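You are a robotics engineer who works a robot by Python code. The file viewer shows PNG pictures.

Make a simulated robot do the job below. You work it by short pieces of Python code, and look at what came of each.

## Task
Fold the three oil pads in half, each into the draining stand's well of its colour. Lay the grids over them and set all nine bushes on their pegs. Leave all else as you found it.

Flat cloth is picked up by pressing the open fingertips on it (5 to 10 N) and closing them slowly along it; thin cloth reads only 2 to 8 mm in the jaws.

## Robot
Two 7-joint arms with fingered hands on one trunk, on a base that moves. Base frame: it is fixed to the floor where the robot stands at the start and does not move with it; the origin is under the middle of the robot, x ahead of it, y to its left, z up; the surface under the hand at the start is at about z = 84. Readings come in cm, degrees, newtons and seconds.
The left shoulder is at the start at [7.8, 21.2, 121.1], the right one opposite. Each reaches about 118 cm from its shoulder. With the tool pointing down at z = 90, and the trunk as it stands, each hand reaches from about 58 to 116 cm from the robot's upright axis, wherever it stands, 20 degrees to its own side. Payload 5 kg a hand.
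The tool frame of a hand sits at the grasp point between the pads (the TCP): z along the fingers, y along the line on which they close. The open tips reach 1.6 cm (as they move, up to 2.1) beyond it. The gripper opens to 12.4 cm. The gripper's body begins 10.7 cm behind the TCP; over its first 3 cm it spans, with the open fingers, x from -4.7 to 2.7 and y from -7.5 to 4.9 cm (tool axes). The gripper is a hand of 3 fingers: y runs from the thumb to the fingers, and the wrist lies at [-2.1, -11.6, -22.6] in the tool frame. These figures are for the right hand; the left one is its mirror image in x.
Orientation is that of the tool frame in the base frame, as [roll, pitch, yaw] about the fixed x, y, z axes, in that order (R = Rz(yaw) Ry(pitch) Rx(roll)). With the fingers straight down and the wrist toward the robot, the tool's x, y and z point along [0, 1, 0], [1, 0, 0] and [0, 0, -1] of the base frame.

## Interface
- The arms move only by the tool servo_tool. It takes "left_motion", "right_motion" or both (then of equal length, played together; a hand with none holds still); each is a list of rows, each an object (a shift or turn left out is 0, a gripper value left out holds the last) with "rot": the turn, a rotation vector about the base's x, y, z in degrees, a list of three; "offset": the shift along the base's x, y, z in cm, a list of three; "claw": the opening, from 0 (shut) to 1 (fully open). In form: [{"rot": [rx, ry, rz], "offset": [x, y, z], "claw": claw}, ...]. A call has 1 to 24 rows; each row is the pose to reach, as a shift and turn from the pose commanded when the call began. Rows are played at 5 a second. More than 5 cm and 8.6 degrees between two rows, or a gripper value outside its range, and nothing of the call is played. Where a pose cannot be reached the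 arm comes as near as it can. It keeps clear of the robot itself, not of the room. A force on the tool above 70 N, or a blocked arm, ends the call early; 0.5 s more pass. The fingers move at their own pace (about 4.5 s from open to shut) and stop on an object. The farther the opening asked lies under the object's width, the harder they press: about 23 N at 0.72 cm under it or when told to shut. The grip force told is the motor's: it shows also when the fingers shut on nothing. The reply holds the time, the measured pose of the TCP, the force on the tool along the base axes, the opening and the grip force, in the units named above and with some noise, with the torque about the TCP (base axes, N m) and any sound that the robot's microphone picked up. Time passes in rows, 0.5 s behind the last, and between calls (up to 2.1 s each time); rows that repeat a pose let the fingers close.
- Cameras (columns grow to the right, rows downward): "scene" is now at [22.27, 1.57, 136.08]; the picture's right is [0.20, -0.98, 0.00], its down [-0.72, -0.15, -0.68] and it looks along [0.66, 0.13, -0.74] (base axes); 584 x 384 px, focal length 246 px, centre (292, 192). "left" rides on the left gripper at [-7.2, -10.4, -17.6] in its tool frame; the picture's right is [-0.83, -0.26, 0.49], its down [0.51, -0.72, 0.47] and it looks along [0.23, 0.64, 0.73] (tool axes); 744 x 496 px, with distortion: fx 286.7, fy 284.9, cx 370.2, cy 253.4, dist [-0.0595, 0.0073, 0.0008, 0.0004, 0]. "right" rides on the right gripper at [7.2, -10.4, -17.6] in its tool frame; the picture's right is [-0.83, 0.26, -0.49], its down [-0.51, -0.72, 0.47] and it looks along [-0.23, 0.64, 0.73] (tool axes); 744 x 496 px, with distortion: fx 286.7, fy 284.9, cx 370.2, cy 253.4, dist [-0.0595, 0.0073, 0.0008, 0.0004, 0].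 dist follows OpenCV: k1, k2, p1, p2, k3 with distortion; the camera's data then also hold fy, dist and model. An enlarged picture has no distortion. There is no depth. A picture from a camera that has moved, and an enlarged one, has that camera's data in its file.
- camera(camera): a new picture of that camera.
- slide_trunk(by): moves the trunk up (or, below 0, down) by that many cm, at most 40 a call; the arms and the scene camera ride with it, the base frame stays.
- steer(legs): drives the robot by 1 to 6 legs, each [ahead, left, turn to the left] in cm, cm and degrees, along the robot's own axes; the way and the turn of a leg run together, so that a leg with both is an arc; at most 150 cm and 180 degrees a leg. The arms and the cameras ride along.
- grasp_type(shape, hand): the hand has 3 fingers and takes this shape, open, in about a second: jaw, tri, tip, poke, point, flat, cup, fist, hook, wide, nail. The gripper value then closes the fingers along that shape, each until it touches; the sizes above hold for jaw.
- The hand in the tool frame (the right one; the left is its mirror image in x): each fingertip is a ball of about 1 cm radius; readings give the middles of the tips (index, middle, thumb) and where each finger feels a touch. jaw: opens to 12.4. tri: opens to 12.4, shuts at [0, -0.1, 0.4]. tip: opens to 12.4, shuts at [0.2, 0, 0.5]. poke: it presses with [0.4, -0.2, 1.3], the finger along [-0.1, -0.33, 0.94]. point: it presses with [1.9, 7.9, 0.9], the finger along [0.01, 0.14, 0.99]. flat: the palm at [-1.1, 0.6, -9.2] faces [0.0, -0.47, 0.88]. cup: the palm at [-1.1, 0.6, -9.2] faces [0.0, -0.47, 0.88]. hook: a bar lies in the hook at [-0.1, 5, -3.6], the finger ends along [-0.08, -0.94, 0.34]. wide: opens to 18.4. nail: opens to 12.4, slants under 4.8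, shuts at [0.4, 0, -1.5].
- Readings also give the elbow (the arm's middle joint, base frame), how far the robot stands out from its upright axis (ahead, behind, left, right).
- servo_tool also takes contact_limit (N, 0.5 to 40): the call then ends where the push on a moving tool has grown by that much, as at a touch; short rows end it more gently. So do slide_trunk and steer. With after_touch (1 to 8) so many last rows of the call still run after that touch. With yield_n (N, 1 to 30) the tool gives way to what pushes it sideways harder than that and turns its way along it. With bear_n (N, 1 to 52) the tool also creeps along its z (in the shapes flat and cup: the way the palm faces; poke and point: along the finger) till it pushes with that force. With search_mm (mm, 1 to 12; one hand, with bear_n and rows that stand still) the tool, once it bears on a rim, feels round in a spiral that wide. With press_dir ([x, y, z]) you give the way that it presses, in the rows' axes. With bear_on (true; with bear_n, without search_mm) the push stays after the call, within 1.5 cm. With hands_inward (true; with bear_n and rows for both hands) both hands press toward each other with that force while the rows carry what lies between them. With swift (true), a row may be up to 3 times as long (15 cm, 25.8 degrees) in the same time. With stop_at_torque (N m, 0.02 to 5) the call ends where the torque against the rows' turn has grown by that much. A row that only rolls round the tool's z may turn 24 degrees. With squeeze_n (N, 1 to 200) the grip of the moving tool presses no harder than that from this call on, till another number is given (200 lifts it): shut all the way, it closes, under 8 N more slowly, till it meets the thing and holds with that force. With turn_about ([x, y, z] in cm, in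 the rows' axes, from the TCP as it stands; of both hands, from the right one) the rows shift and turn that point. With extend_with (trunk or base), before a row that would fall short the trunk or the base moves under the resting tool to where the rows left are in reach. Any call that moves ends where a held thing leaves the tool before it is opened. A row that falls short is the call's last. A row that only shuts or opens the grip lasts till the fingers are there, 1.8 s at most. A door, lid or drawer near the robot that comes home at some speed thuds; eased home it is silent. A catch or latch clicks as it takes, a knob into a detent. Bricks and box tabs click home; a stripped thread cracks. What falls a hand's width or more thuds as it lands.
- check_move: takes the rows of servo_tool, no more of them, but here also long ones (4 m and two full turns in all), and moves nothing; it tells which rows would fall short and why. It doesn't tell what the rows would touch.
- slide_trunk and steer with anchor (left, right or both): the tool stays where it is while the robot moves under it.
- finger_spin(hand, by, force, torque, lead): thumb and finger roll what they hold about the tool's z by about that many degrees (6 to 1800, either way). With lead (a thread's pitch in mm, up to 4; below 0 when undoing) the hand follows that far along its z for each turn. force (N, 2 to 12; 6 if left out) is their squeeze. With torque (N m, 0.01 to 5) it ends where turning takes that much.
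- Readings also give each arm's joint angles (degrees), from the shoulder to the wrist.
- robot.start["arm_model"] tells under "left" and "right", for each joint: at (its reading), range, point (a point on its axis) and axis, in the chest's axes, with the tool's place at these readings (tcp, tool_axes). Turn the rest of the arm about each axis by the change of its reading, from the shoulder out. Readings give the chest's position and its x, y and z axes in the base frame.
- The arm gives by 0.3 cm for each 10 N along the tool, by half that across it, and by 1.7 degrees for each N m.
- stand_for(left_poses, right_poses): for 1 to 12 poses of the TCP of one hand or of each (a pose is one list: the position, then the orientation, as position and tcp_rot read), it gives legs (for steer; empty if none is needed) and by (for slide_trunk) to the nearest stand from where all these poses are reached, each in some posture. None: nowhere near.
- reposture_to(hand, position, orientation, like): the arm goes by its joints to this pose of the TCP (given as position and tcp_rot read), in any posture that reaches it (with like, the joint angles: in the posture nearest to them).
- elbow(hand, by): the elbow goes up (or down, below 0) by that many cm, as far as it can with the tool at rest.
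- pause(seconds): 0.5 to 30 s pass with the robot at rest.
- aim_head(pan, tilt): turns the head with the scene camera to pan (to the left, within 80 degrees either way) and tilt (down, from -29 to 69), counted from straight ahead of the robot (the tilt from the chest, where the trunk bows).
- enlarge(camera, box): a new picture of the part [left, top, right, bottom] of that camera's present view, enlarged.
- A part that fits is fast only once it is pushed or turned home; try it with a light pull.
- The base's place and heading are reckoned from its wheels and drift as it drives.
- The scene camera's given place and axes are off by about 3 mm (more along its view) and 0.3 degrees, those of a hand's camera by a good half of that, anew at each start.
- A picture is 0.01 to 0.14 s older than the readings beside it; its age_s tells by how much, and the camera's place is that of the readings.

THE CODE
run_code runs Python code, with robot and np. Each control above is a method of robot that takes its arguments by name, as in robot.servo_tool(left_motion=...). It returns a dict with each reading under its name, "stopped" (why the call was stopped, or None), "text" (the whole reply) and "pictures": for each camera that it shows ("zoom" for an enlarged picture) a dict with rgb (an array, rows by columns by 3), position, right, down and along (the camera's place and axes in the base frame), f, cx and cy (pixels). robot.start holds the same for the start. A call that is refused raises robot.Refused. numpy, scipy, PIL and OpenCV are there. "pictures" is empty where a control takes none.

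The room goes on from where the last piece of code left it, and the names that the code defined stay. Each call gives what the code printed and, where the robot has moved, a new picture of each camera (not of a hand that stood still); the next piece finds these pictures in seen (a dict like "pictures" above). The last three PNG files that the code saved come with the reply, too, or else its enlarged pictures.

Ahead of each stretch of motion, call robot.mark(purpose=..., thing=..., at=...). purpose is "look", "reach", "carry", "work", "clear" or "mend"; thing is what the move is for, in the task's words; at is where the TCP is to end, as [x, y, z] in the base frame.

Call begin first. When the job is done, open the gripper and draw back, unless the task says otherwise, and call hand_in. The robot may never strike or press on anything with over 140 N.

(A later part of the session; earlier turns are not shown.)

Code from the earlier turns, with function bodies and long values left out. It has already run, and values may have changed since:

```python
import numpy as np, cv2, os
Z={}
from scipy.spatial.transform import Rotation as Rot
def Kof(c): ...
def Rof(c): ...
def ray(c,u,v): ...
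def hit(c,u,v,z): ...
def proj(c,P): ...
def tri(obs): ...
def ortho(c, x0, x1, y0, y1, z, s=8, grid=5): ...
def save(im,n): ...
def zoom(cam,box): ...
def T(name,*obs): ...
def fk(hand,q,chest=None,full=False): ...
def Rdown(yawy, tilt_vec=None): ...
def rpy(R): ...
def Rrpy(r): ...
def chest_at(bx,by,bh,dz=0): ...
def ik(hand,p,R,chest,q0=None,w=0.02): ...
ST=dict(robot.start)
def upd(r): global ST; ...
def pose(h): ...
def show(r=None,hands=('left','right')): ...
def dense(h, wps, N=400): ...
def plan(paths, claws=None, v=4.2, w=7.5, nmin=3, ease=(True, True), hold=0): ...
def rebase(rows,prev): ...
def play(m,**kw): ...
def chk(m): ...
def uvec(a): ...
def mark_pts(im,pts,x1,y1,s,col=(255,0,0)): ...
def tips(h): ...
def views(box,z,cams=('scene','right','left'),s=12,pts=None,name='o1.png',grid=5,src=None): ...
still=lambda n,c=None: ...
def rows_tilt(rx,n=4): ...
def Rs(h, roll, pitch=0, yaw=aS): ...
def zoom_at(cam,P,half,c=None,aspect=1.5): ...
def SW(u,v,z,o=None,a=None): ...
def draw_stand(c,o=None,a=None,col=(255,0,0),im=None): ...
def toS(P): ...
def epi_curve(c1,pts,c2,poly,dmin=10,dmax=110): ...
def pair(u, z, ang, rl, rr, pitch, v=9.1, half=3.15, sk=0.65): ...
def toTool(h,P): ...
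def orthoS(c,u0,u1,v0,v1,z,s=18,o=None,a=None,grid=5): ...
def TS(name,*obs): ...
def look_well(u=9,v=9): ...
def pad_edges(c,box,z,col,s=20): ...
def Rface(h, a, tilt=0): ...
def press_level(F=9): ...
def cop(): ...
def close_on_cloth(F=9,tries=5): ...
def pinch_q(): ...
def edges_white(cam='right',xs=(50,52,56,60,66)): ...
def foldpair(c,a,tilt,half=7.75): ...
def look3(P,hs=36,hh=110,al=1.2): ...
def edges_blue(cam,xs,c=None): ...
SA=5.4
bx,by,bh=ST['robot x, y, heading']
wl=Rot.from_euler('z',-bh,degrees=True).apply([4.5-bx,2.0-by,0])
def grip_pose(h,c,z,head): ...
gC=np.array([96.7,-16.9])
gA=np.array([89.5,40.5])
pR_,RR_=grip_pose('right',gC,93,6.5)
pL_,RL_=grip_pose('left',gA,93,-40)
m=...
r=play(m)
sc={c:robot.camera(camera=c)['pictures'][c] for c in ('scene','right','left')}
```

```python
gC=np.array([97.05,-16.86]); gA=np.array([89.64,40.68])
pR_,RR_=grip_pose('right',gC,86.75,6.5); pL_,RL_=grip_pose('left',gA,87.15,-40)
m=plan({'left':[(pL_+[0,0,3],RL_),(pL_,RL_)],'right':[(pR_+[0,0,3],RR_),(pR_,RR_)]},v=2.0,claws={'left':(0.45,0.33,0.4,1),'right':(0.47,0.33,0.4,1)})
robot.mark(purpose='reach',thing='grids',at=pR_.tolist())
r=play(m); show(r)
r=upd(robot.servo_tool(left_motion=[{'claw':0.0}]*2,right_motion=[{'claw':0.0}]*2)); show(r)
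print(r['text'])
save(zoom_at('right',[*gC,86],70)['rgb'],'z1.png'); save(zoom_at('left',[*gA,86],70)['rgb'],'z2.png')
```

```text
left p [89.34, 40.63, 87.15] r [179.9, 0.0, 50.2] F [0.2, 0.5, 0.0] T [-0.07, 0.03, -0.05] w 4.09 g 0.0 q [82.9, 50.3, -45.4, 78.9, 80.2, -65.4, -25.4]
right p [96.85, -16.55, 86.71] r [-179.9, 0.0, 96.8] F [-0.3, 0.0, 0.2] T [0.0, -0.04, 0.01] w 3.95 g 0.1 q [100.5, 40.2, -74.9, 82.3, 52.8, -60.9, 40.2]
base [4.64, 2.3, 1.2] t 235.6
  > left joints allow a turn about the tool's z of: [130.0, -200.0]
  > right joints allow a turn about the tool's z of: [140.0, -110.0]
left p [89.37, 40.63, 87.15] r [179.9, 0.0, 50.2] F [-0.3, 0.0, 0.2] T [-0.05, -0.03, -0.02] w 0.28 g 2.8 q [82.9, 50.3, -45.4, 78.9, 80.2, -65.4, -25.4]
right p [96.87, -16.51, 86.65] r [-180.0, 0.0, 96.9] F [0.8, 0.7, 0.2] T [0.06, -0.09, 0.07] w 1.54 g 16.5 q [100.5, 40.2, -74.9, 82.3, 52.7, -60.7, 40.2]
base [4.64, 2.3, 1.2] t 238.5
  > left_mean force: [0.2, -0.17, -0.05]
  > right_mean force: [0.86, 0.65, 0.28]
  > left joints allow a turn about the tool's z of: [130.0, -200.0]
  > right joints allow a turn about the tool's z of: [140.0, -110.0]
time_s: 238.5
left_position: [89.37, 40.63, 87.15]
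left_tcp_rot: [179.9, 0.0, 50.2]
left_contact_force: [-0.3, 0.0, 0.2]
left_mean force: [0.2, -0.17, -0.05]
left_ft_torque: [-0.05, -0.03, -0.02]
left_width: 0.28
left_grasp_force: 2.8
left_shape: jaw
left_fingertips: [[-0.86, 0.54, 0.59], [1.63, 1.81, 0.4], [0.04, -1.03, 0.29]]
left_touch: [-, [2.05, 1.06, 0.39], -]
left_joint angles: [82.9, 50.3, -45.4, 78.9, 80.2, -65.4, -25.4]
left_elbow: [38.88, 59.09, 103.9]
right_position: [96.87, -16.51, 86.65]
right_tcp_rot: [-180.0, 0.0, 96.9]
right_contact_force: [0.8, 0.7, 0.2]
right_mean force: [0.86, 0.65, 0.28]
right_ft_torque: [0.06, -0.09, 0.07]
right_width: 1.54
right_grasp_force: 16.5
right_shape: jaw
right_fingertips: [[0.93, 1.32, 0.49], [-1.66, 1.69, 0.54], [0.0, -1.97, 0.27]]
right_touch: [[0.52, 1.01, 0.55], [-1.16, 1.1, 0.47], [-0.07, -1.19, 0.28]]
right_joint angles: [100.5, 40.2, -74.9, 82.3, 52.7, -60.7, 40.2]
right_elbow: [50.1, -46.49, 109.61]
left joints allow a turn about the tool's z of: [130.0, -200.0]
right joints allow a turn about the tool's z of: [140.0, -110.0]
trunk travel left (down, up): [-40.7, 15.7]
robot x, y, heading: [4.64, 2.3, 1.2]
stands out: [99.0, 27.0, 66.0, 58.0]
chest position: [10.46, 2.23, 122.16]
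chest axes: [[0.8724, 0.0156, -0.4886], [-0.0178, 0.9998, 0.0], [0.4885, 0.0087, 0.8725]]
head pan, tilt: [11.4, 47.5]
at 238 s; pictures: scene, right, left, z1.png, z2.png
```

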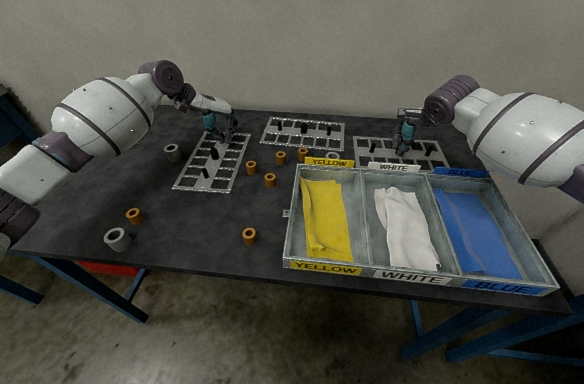

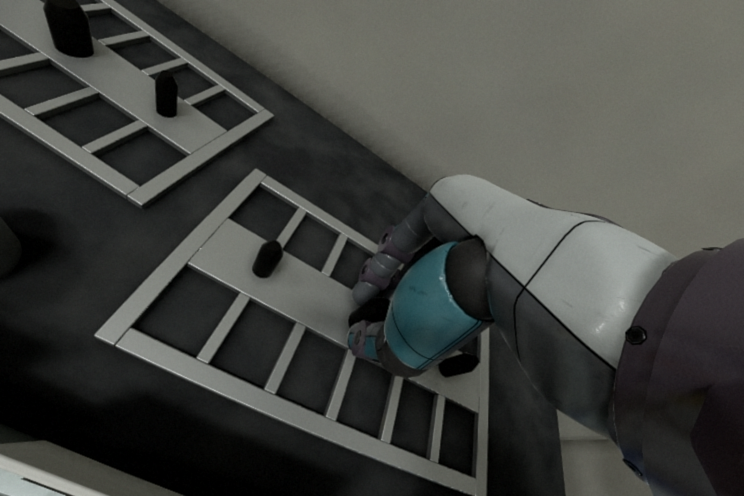

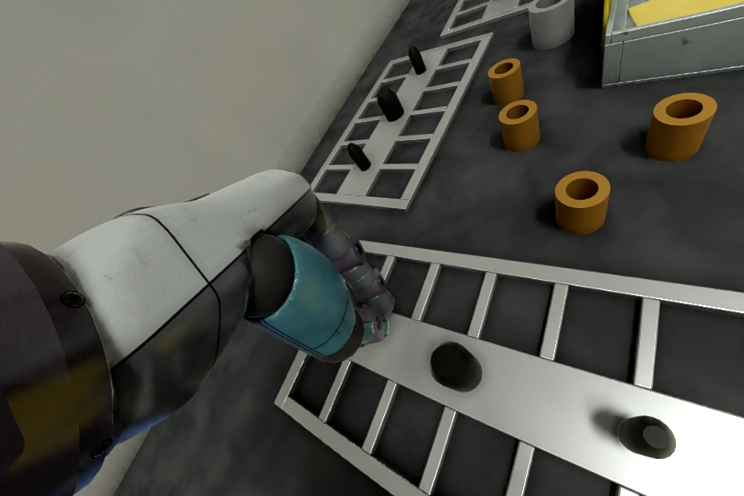

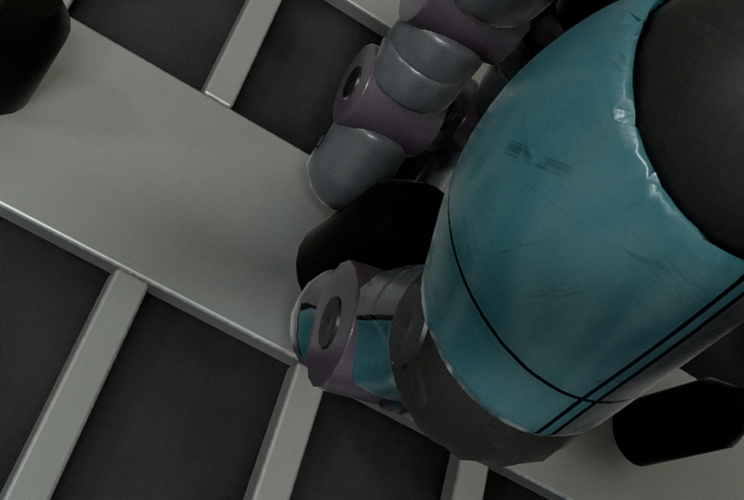

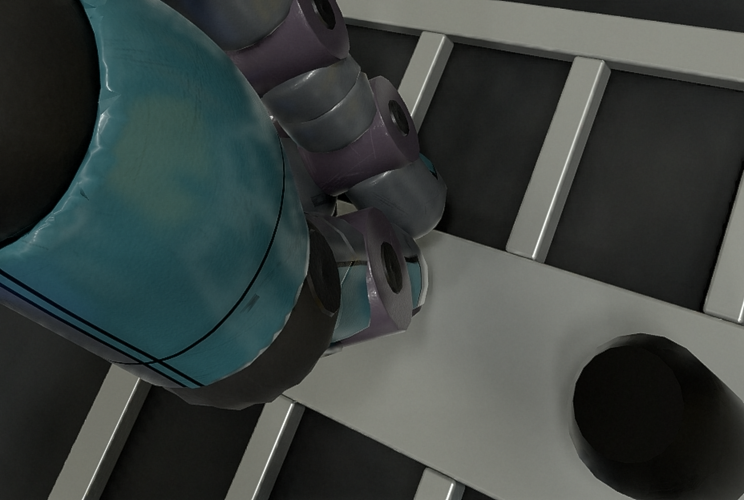

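```python
robot.mark(purpose='mend',thing='grids',at=(pose('left')[0]+[0,0,6]).tolist())
F0=np.array(ST['right_contact_force'])
L=[{'claw':0.12,'offset':[0,0,0.2]},{'claw':0.2,'offset':[0,0,1.0]},{'claw':0.28,'offset':[0,0,2.5]},{'claw':0.36,'offset':[-0.5,0.2,4.2]},{'claw':0.44,'offset':[-2,0.6,5.6]},{'claw':0.48,'offset':[-4,1.2,6.0]},{'claw':0.48,'offset':[-5.5,1.6,6.0]}]+[{'claw':0.48,'offset':[-6,1.7,6.0]}]*3
R=[{'offset':[0,0,z]} for z in (0,0.1,0.3,0.6,0.9,1.2,1.4,1.5,1.5,1.5)]
r=upd(robot.servo_tool(left_motion=L,right_motion=R)); show(r); print(ST['right_fingertips'],ST.get('right_touch'))
sc={c:robot.camera(camera=c)['pictures'][c] for c in ('scene','right','left')}
save(ortho(sc['left'],64,104,28,60,84.95,s=22,grid=2),'o1.png')
save(zoom('right',[80,160,520,496])['rgb'],'z1.png')
```

```text
left p [83.38, 42.31, 93.06] r [179.9, 0.1, 50.2] F [0.3, 0.3, -0.2] T [-0.07, 0.03, -0.05] w 5.74 g 0.0 q [80.9, 58.2, -41.8, 90.2, 83.0, -68.6, -20.3]
right p [96.9, -16.56, 88.17] r [-179.9, -0.1, 96.8] F [-0.1, -0.3, -4.1] T [0.05, 0.02, 0.04] w 1.54 g 22.8 q [101.2, 40.4, -74.3, 82.7, 53.4, -62.0, 39.8]
base [4.64, 2.3, 1.2] t 240.8
  > left_mean force: [0.19, 0.38, -0.25]
  > right_mean force: [-0.06, -0.29, -4.36]
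  > left joints allow a turn about the tool's z of: [150.0, -180.0]
  > right joints allow a turn about the tool's z of: [140.0, -110.0]
[[0.88, 1.49, 0.55], [-1.58, 1.65, 0.5], [0.0, -1.97, 0.27]] [[0.45, 0.92, 0.53], [-1.3, 0.95, 0.53], [-0.11, -1.21, 0.29]]
at 241 s; pictures: scene, right, left, o1.png, z1.png
```

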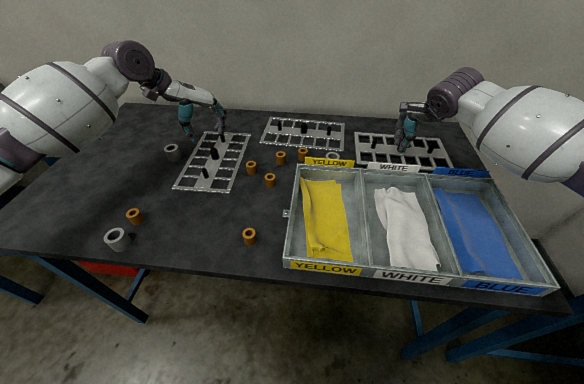

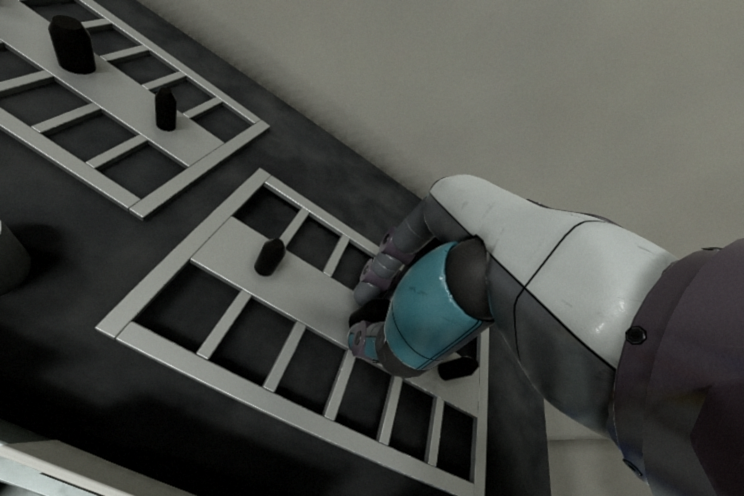

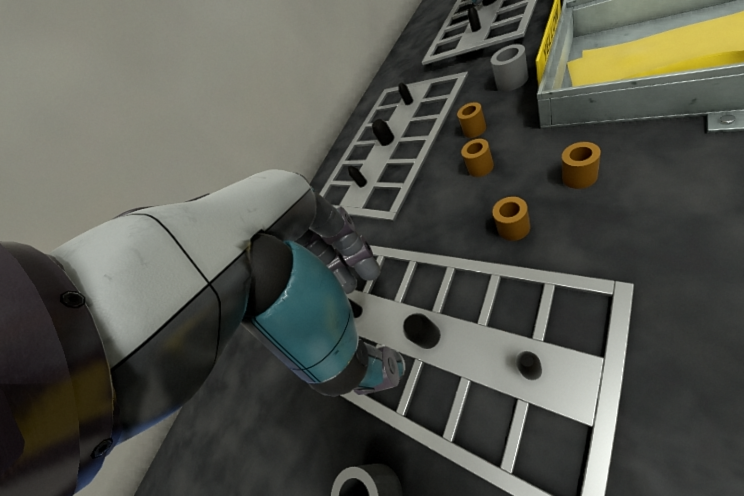

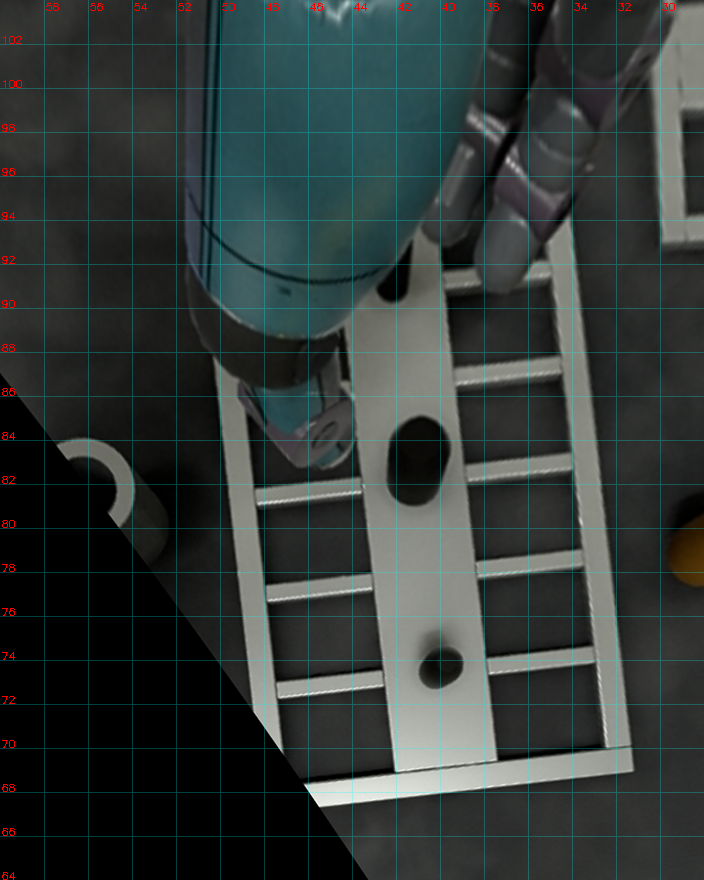

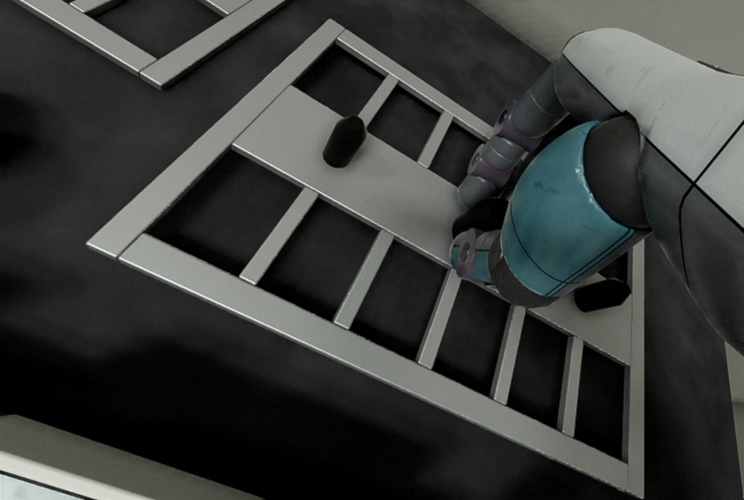

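```python
import inspect
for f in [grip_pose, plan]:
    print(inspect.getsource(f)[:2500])
for c in ['scene','left','right']:
    Z['n_'+c]=robot.camera(camera=c)['pictures'][c]
save(cv2.resize(Z['n_scene']['rgb'],None,fx=2,fy=2,interpolation=cv2.INTER_CUBIC),'a.png')
save(Z['n_left']['rgb'],'b.png'); save(Z['n_right']['rgb'],'c.png')
```

```text
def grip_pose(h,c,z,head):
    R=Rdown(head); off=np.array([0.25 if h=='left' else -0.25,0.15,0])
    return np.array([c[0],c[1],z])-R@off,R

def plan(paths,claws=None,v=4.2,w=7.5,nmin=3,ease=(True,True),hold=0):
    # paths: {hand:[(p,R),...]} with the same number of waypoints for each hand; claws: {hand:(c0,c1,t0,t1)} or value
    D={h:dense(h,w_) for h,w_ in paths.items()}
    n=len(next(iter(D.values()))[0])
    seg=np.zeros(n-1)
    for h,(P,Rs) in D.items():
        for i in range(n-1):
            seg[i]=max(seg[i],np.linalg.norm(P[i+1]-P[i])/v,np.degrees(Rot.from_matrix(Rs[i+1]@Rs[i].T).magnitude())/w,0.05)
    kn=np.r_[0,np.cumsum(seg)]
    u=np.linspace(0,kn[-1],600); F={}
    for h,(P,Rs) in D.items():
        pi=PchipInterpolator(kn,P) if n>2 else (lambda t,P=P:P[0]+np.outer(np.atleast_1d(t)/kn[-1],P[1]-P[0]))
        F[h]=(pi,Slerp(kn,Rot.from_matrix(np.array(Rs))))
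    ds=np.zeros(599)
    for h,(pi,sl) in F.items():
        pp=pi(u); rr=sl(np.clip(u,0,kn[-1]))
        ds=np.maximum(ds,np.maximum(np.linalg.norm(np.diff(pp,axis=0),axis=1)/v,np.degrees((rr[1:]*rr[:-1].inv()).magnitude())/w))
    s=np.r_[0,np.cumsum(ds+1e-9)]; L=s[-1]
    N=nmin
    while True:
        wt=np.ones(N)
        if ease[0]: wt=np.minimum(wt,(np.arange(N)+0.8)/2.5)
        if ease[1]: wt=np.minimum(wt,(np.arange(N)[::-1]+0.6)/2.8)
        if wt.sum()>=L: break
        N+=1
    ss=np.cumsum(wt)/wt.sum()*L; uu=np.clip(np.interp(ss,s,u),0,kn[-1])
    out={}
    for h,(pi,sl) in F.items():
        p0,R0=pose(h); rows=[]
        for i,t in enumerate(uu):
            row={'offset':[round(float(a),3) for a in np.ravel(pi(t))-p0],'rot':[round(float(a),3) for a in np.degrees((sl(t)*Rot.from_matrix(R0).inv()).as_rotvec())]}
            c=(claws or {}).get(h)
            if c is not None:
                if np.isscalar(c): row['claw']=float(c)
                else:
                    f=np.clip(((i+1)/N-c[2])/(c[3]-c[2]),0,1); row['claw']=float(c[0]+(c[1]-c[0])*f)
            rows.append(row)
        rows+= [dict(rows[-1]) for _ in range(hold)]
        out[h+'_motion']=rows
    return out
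at 241 s; pictures: a.png, b.png, c.png
```

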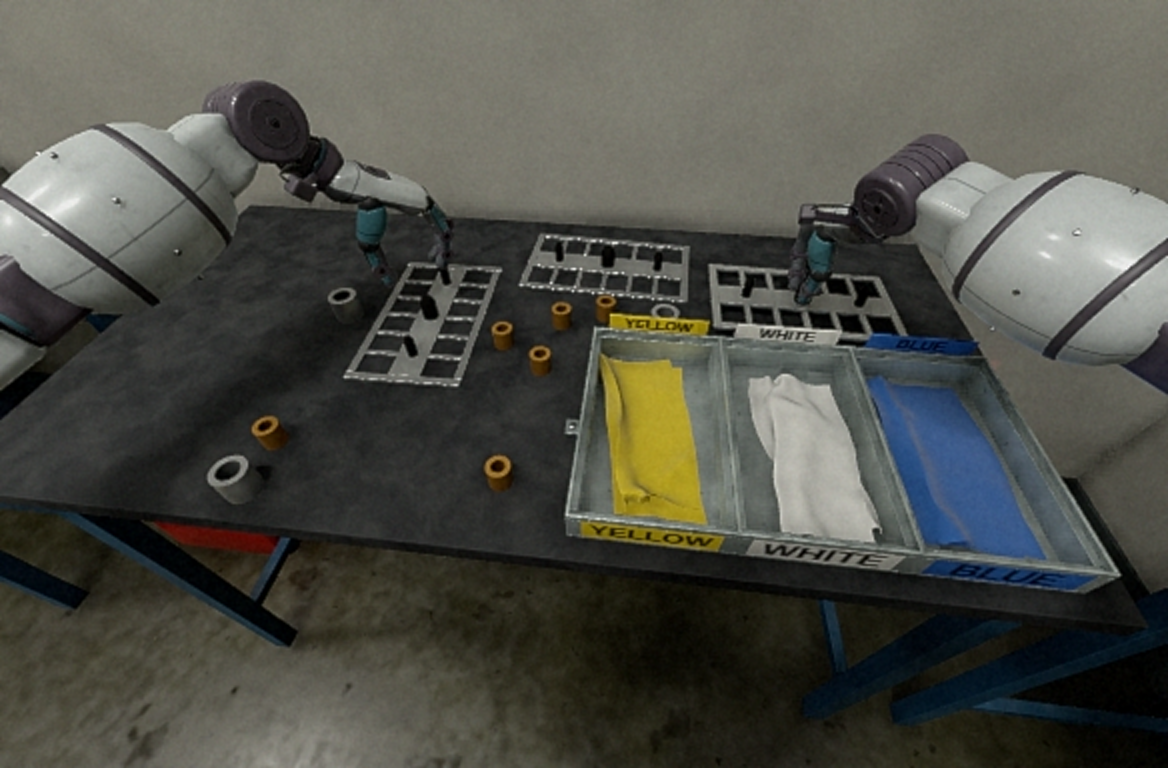

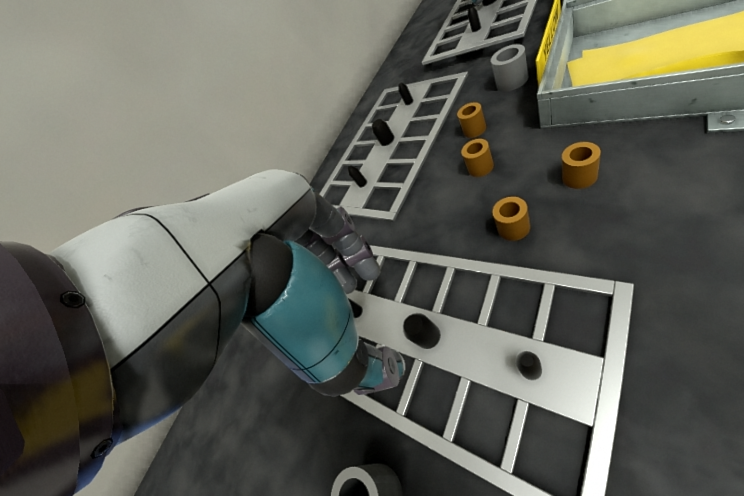

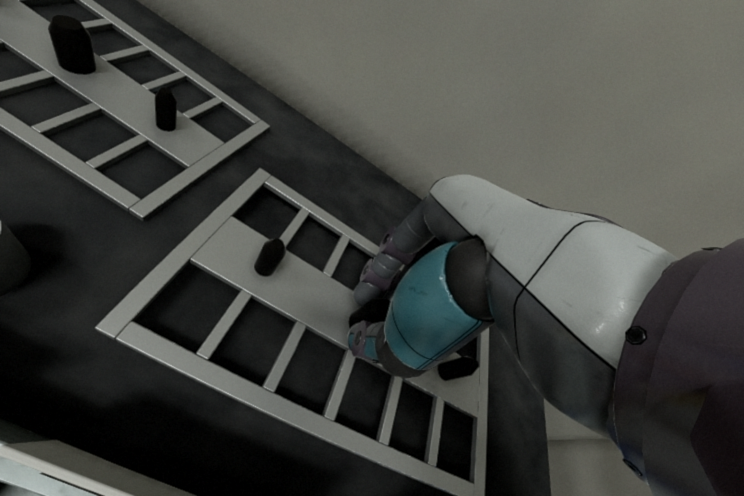

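```python
Z['l1']=zoom('left',[340,230,700,470]); 
Z['r1']=zoom('right',[60,140,420,380])
save(Z['l1']['rgb'],'a.png'); save(Z['r1']['rgb'],'b.png')
save(np.hstack([ortho(Z['n_left'],64,100,28,54,84.85,s=20,grid=2),ortho(Z['n_right'],82,118,-34,2,86.35,s=20,grid=2)]),'c.png')
print(Z['l1']['rgb'].shape)
```

```text
(500, 744, 3)
at 241 s; pictures: a.png, b.png, c.png
```

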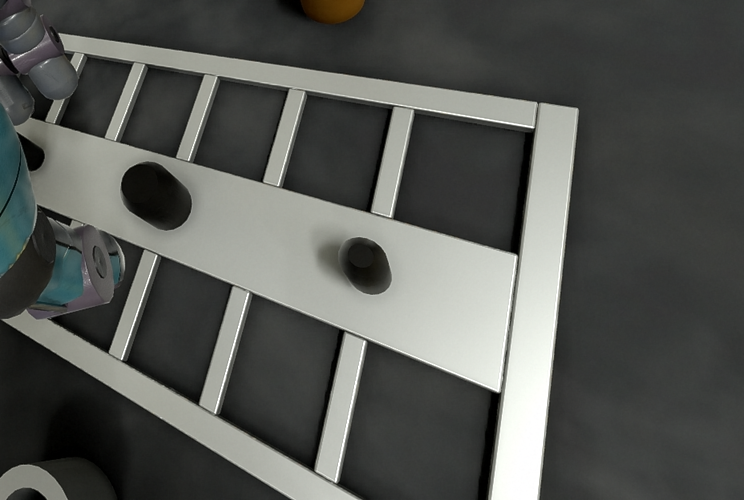

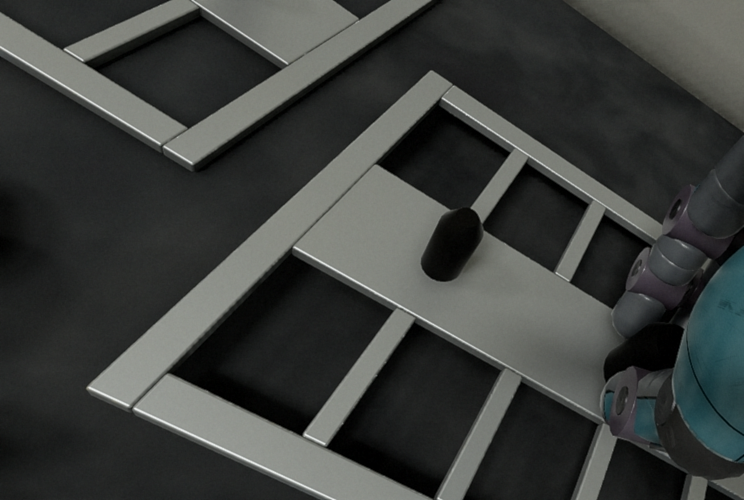

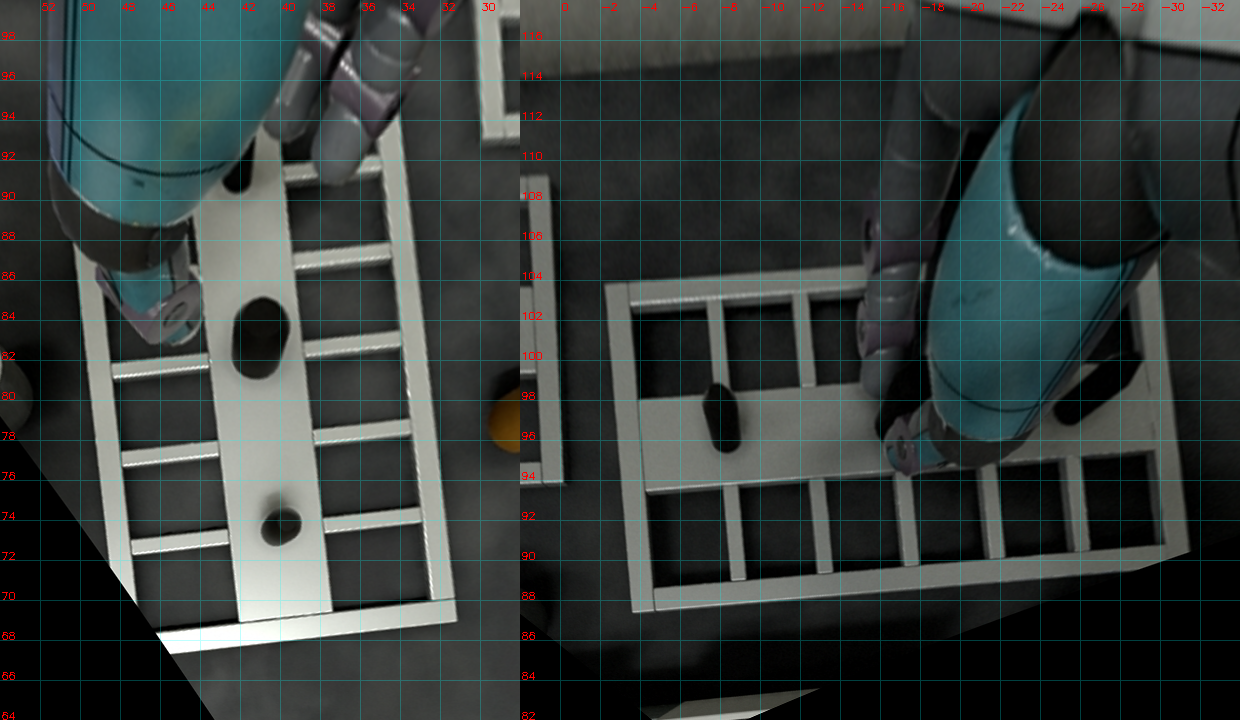

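```python
pR,RR=pose('right')
offC=np.array([-0.35,0.1,0])
def held_pose(off,c,z,head):
    R=Rdown(head); return np.array([c[0],c[1],z])-R@off,R
cb=SW(14.6,44.1,0)[:2]; print(cb)
pf,Rf=held_pose(offC,cb,95.6,96.3)
path=[(np.array([96.9,-16.56,92.5]),Rdown(6.8)),(np.array([95.6,-17.2,96.8]),Rdown(11)),(np.array([83.5,-24.5,98.0]),Rdown(54)),(pf+np.array([1.0,0.4,1.3]),Rdown(92)),(pf,Rf)]
m=plan({'right':path},v=3.6,w=6.5); chk(m)
```

```text
[ 69.18 -32.08]
18 rows: every row is in reach
right fingertips at the last pose, as now bent (base frame): [[67.8, -30.9, 95.1], [70.2, -30.5, 95.1], [69.0, -34.2, 95.3]]
at 241 s; pictures: scene
```

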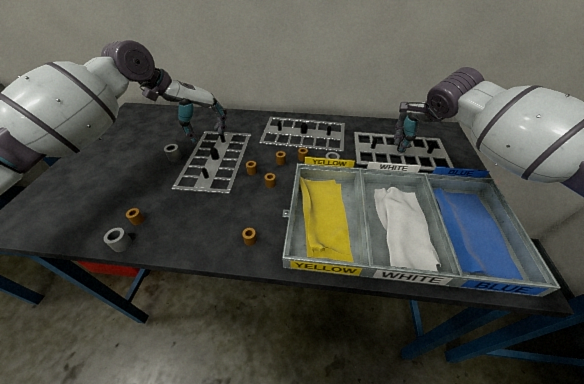

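```python
robot.mark(purpose='carry',thing='grid for the blue well',at=[float(x) for x in pf])
r=play(m); show(r,('right',)); print(ST['right_touch'])
```

```text
right p [68.82, -32.2, 95.59] r [179.7, 0.2, -174.0] F [-0.1, -0.1, -4.8] T [0.03, 0.0, -0.01] w 1.54 g 23.4 q [94.2, 69.3, -62.2, 100.4, 116.4, -80.6, -67.7]
base [4.64, 2.3, 1.2] t 244.7
  > right joints allow a turn about the tool's z of: [210.0, -120.0]
[[0.42, 0.99, 0.49], [-1.26, 0.99, 0.44], [-0.09, -1.18, 0.38]]
at 245 s; pictures: scene, right
```

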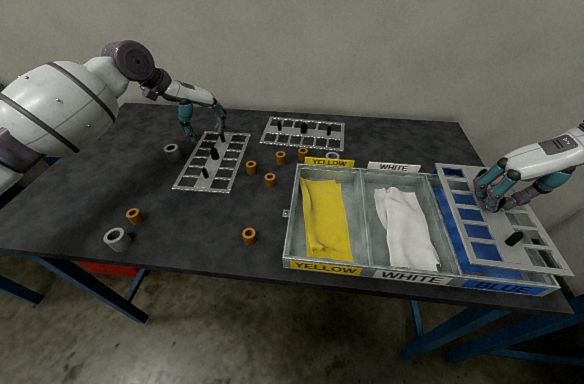

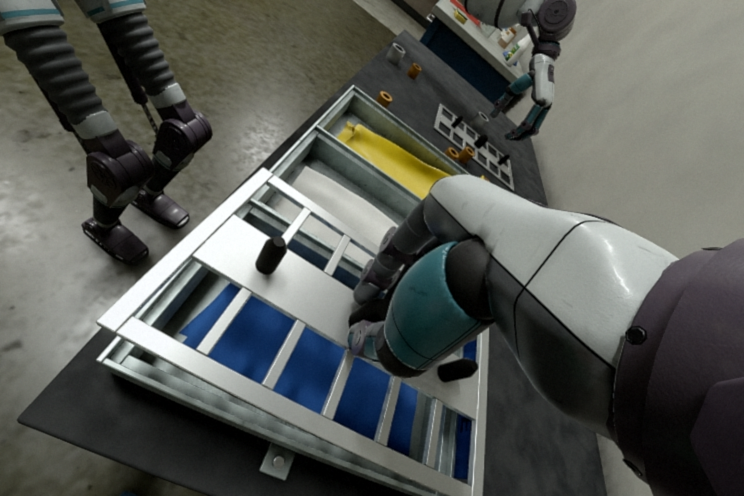

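```python
Z['r2']=seen['right']; Z['s2']=seen['scene']
Z['r2a']=zoom('right',[70,270,310,430]); Z['r2b']=zoom('right',[200,100,440,260]); Z['r2c']=zoom('right',[290,336,530,496])
save(np.hstack([orthoS(Z['r2'],-3,33,28,58,88.85,s=20,grid=2),orthoS(Z['r2'],-3,33,28,58,93.6,s=20,grid=2)]),'a.png')
save(np.vstack([Z['r2a']['rgb'],Z['r2c']['rgb']]),'b.png'); save(Z['r2b']['rgb'],'c.png')
```

```text
at 245 s; pictures: a.png, b.png, c.png
```

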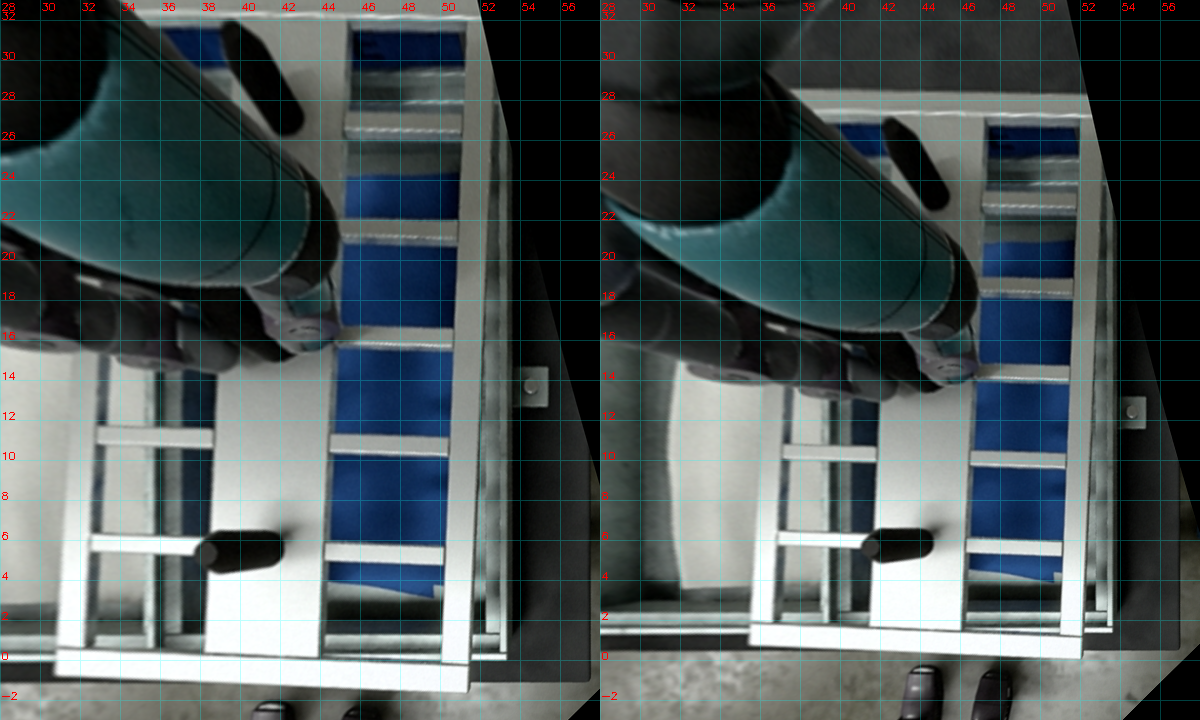

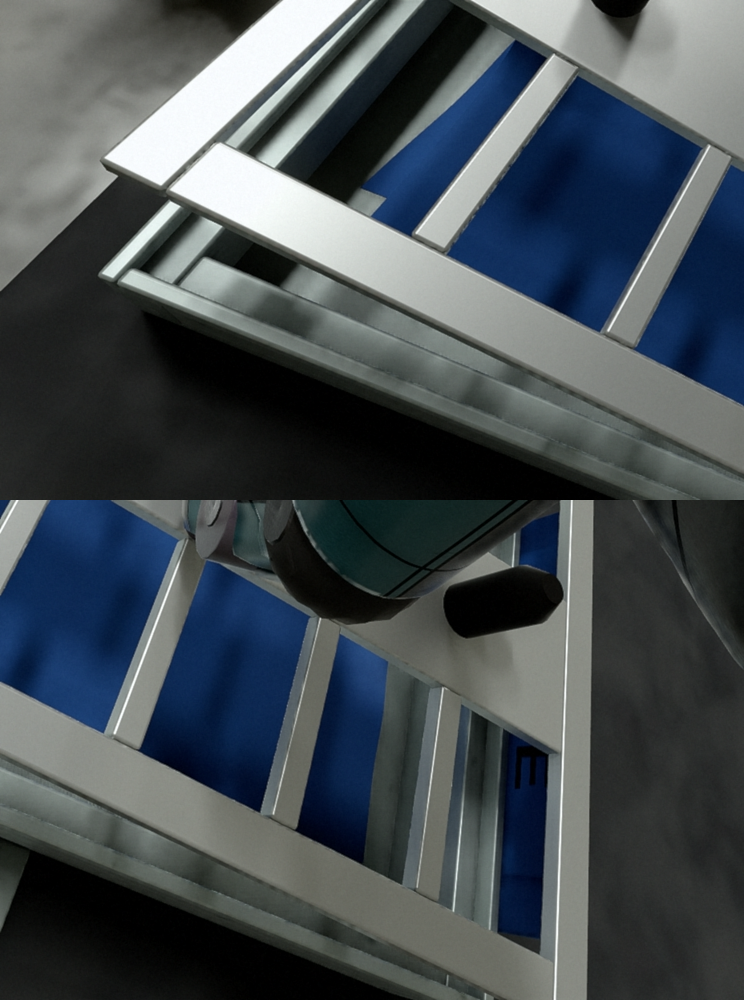

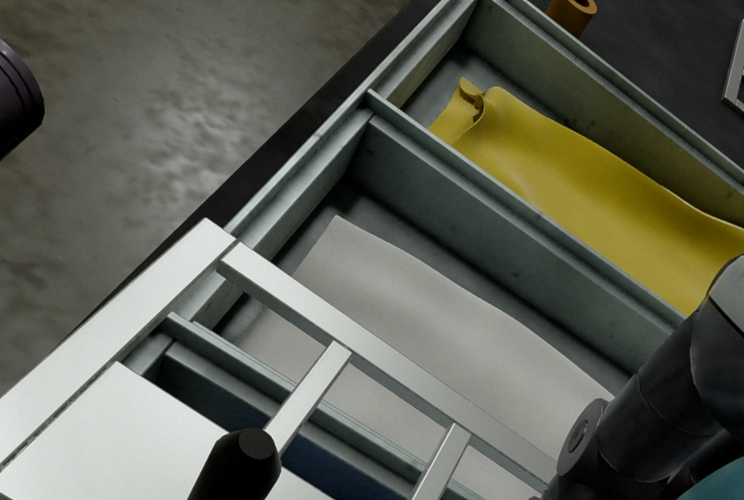

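```python
from scipy.optimize import least_squares
save(np.hstack([orthoS(Z['r2a'],-2,12,42,56,93.6,s=45,grid=1),orthoS(Z['r2a'],-2,12,42,56,88.85,s=45,grid=1)]),'a.png')
save(np.hstack([orthoS(Z['r2c'],16,32,42,56,93.6,s=45,grid=1),orthoS(Z['r2c'],16,32,42,56,88.85,s=45,grid=1)]),'b.png')
save(np.hstack([orthoS(Z['r2b'],-2,14,30,44,93.6,s=45,grid=1),orthoS(Z['r2b'],-2,14,30,44,88.85,s=45,grid=1)]),'c.png')
print(toS(Z['r2']['position']))
```

```text
[  7.03  54.86 113.18]
at 245 s; pictures: a.png, b.png, c.png
```

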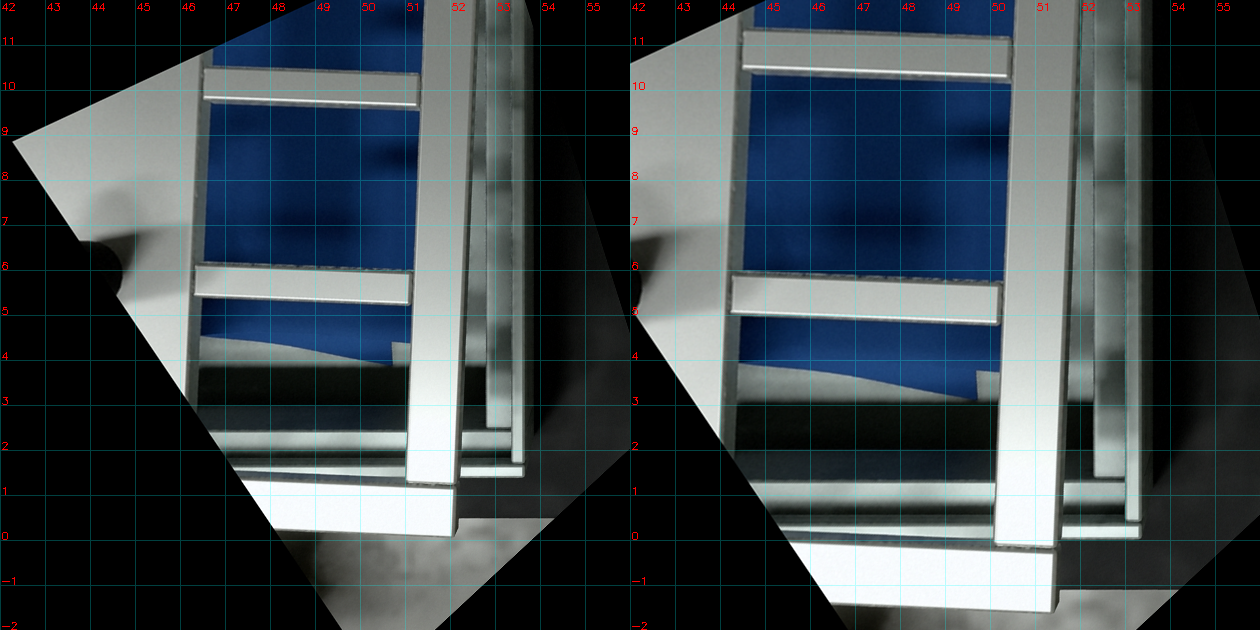

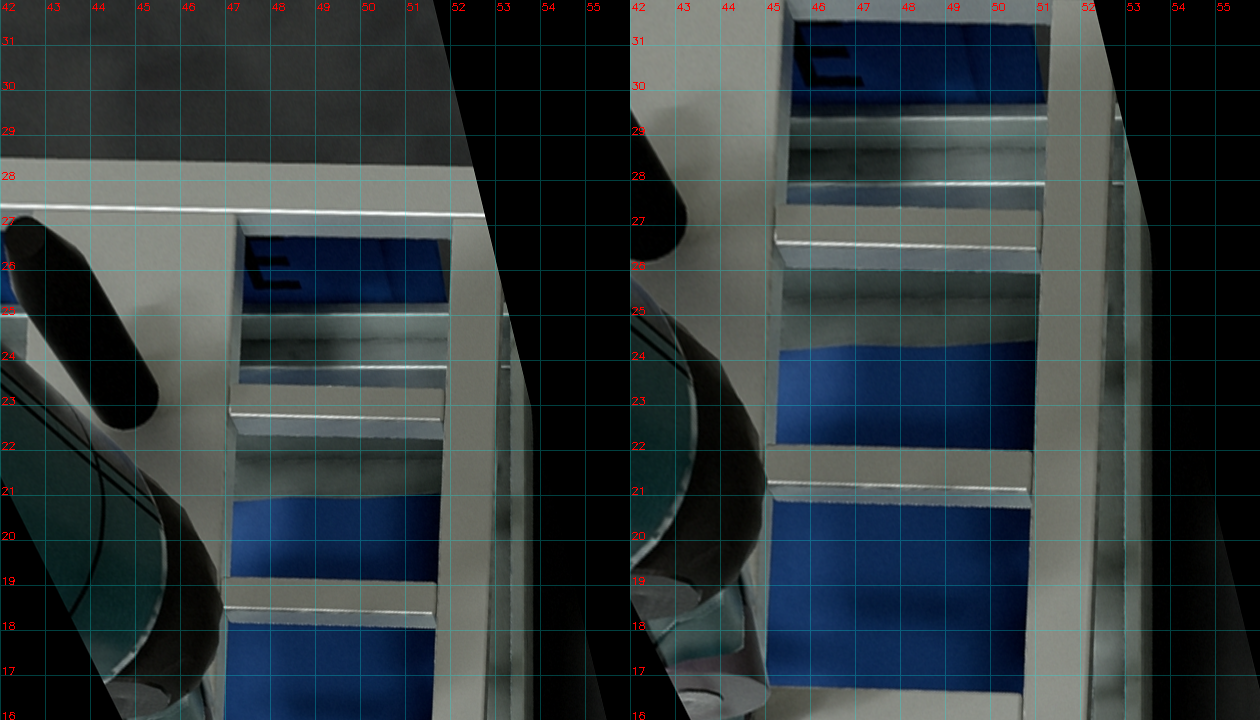

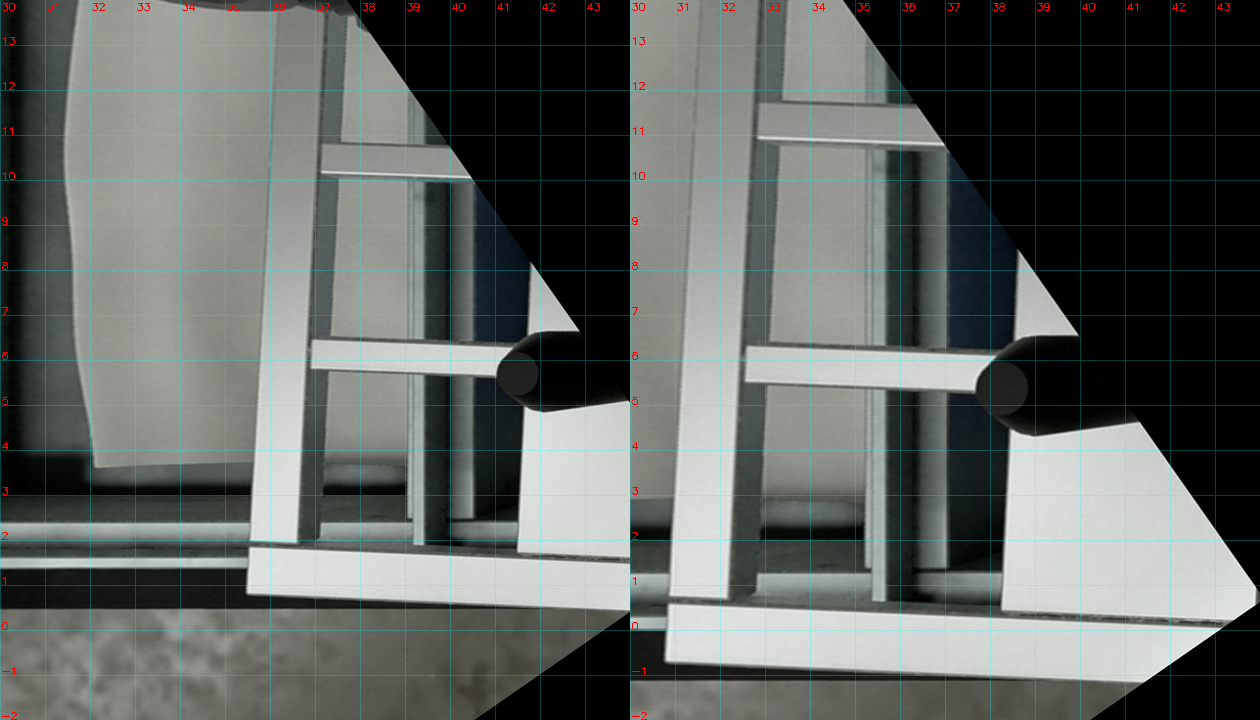

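```python
def about(h,cxy,dang,du,dv,z):
    p,R=pose(h); Q=Rot.from_euler('z',dang,degrees=True).as_matrix(); c=np.array([cxy[0],cxy[1],p[2]])
    pn=c+Q@(p-c)+du*uvec(SA)+dv*uvec(SA-90); pn[2]=z
    return pn,Q@R
def head_of(R): return np.degrees(np.arctan2(R[1,1],R[0,1]))
pn,Rn=about('right',SW(14.5,44.38,0),2.2,0.33,-0.05,92.2); hd=head_of(Rn); print(pn,hd)
Rn=Rdown(hd)
robot.mark(purpose='carry',thing='grid for the blue well',at=[float(pn[0]),float(pn[1]),90.8])
m=plan({'right':[(np.array([pn[0],pn[1],94.4]),Rn),(pn,Rn)]},v=1.2,w=2)
r=play(m,contact_limit=4); show(r,('right',))
Z['r3a']=zoom('right',[70,270,310,430]); Z['r3b']=zoom('right',[200,100,440,260]); Z['r3c']=zoom('right',[290,336,530,496])
zz=89.4
save(np.hstack([orthoS(Z['r3b'],-2,14,32,44,zz,s=40,grid=0),orthoS(Z['r3a'],-2,14,44,56,zz,s=40,grid=0),orthoS(Z['r3c'],16,32,44,56,zz,s=40,grid=0)]),'a.png')
save(np.vstack([Z['r3a']['rgb'],Z['r3c']['rgb']]),'b.png')
```

```text
[ 69.14 -32.13  92.2 ] 98.2010472049944
right p [69.09, -32.21, 92.21] r [-179.9, 0.0, -171.8] F [-0.2, 0.0, -4.6] T [0.0, -0.03, -0.01] w 1.5 g 23.0 q [92.8, 68.2, -64.1, 98.8, 115.5, -79.7, -71.4]
base [4.64, 2.3, 1.2] t 246.8
  > right joints allow a turn about the tool's z of: [210.0, -120.0]
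at 247 s; pictures: scene, right, a.png, b.png
```

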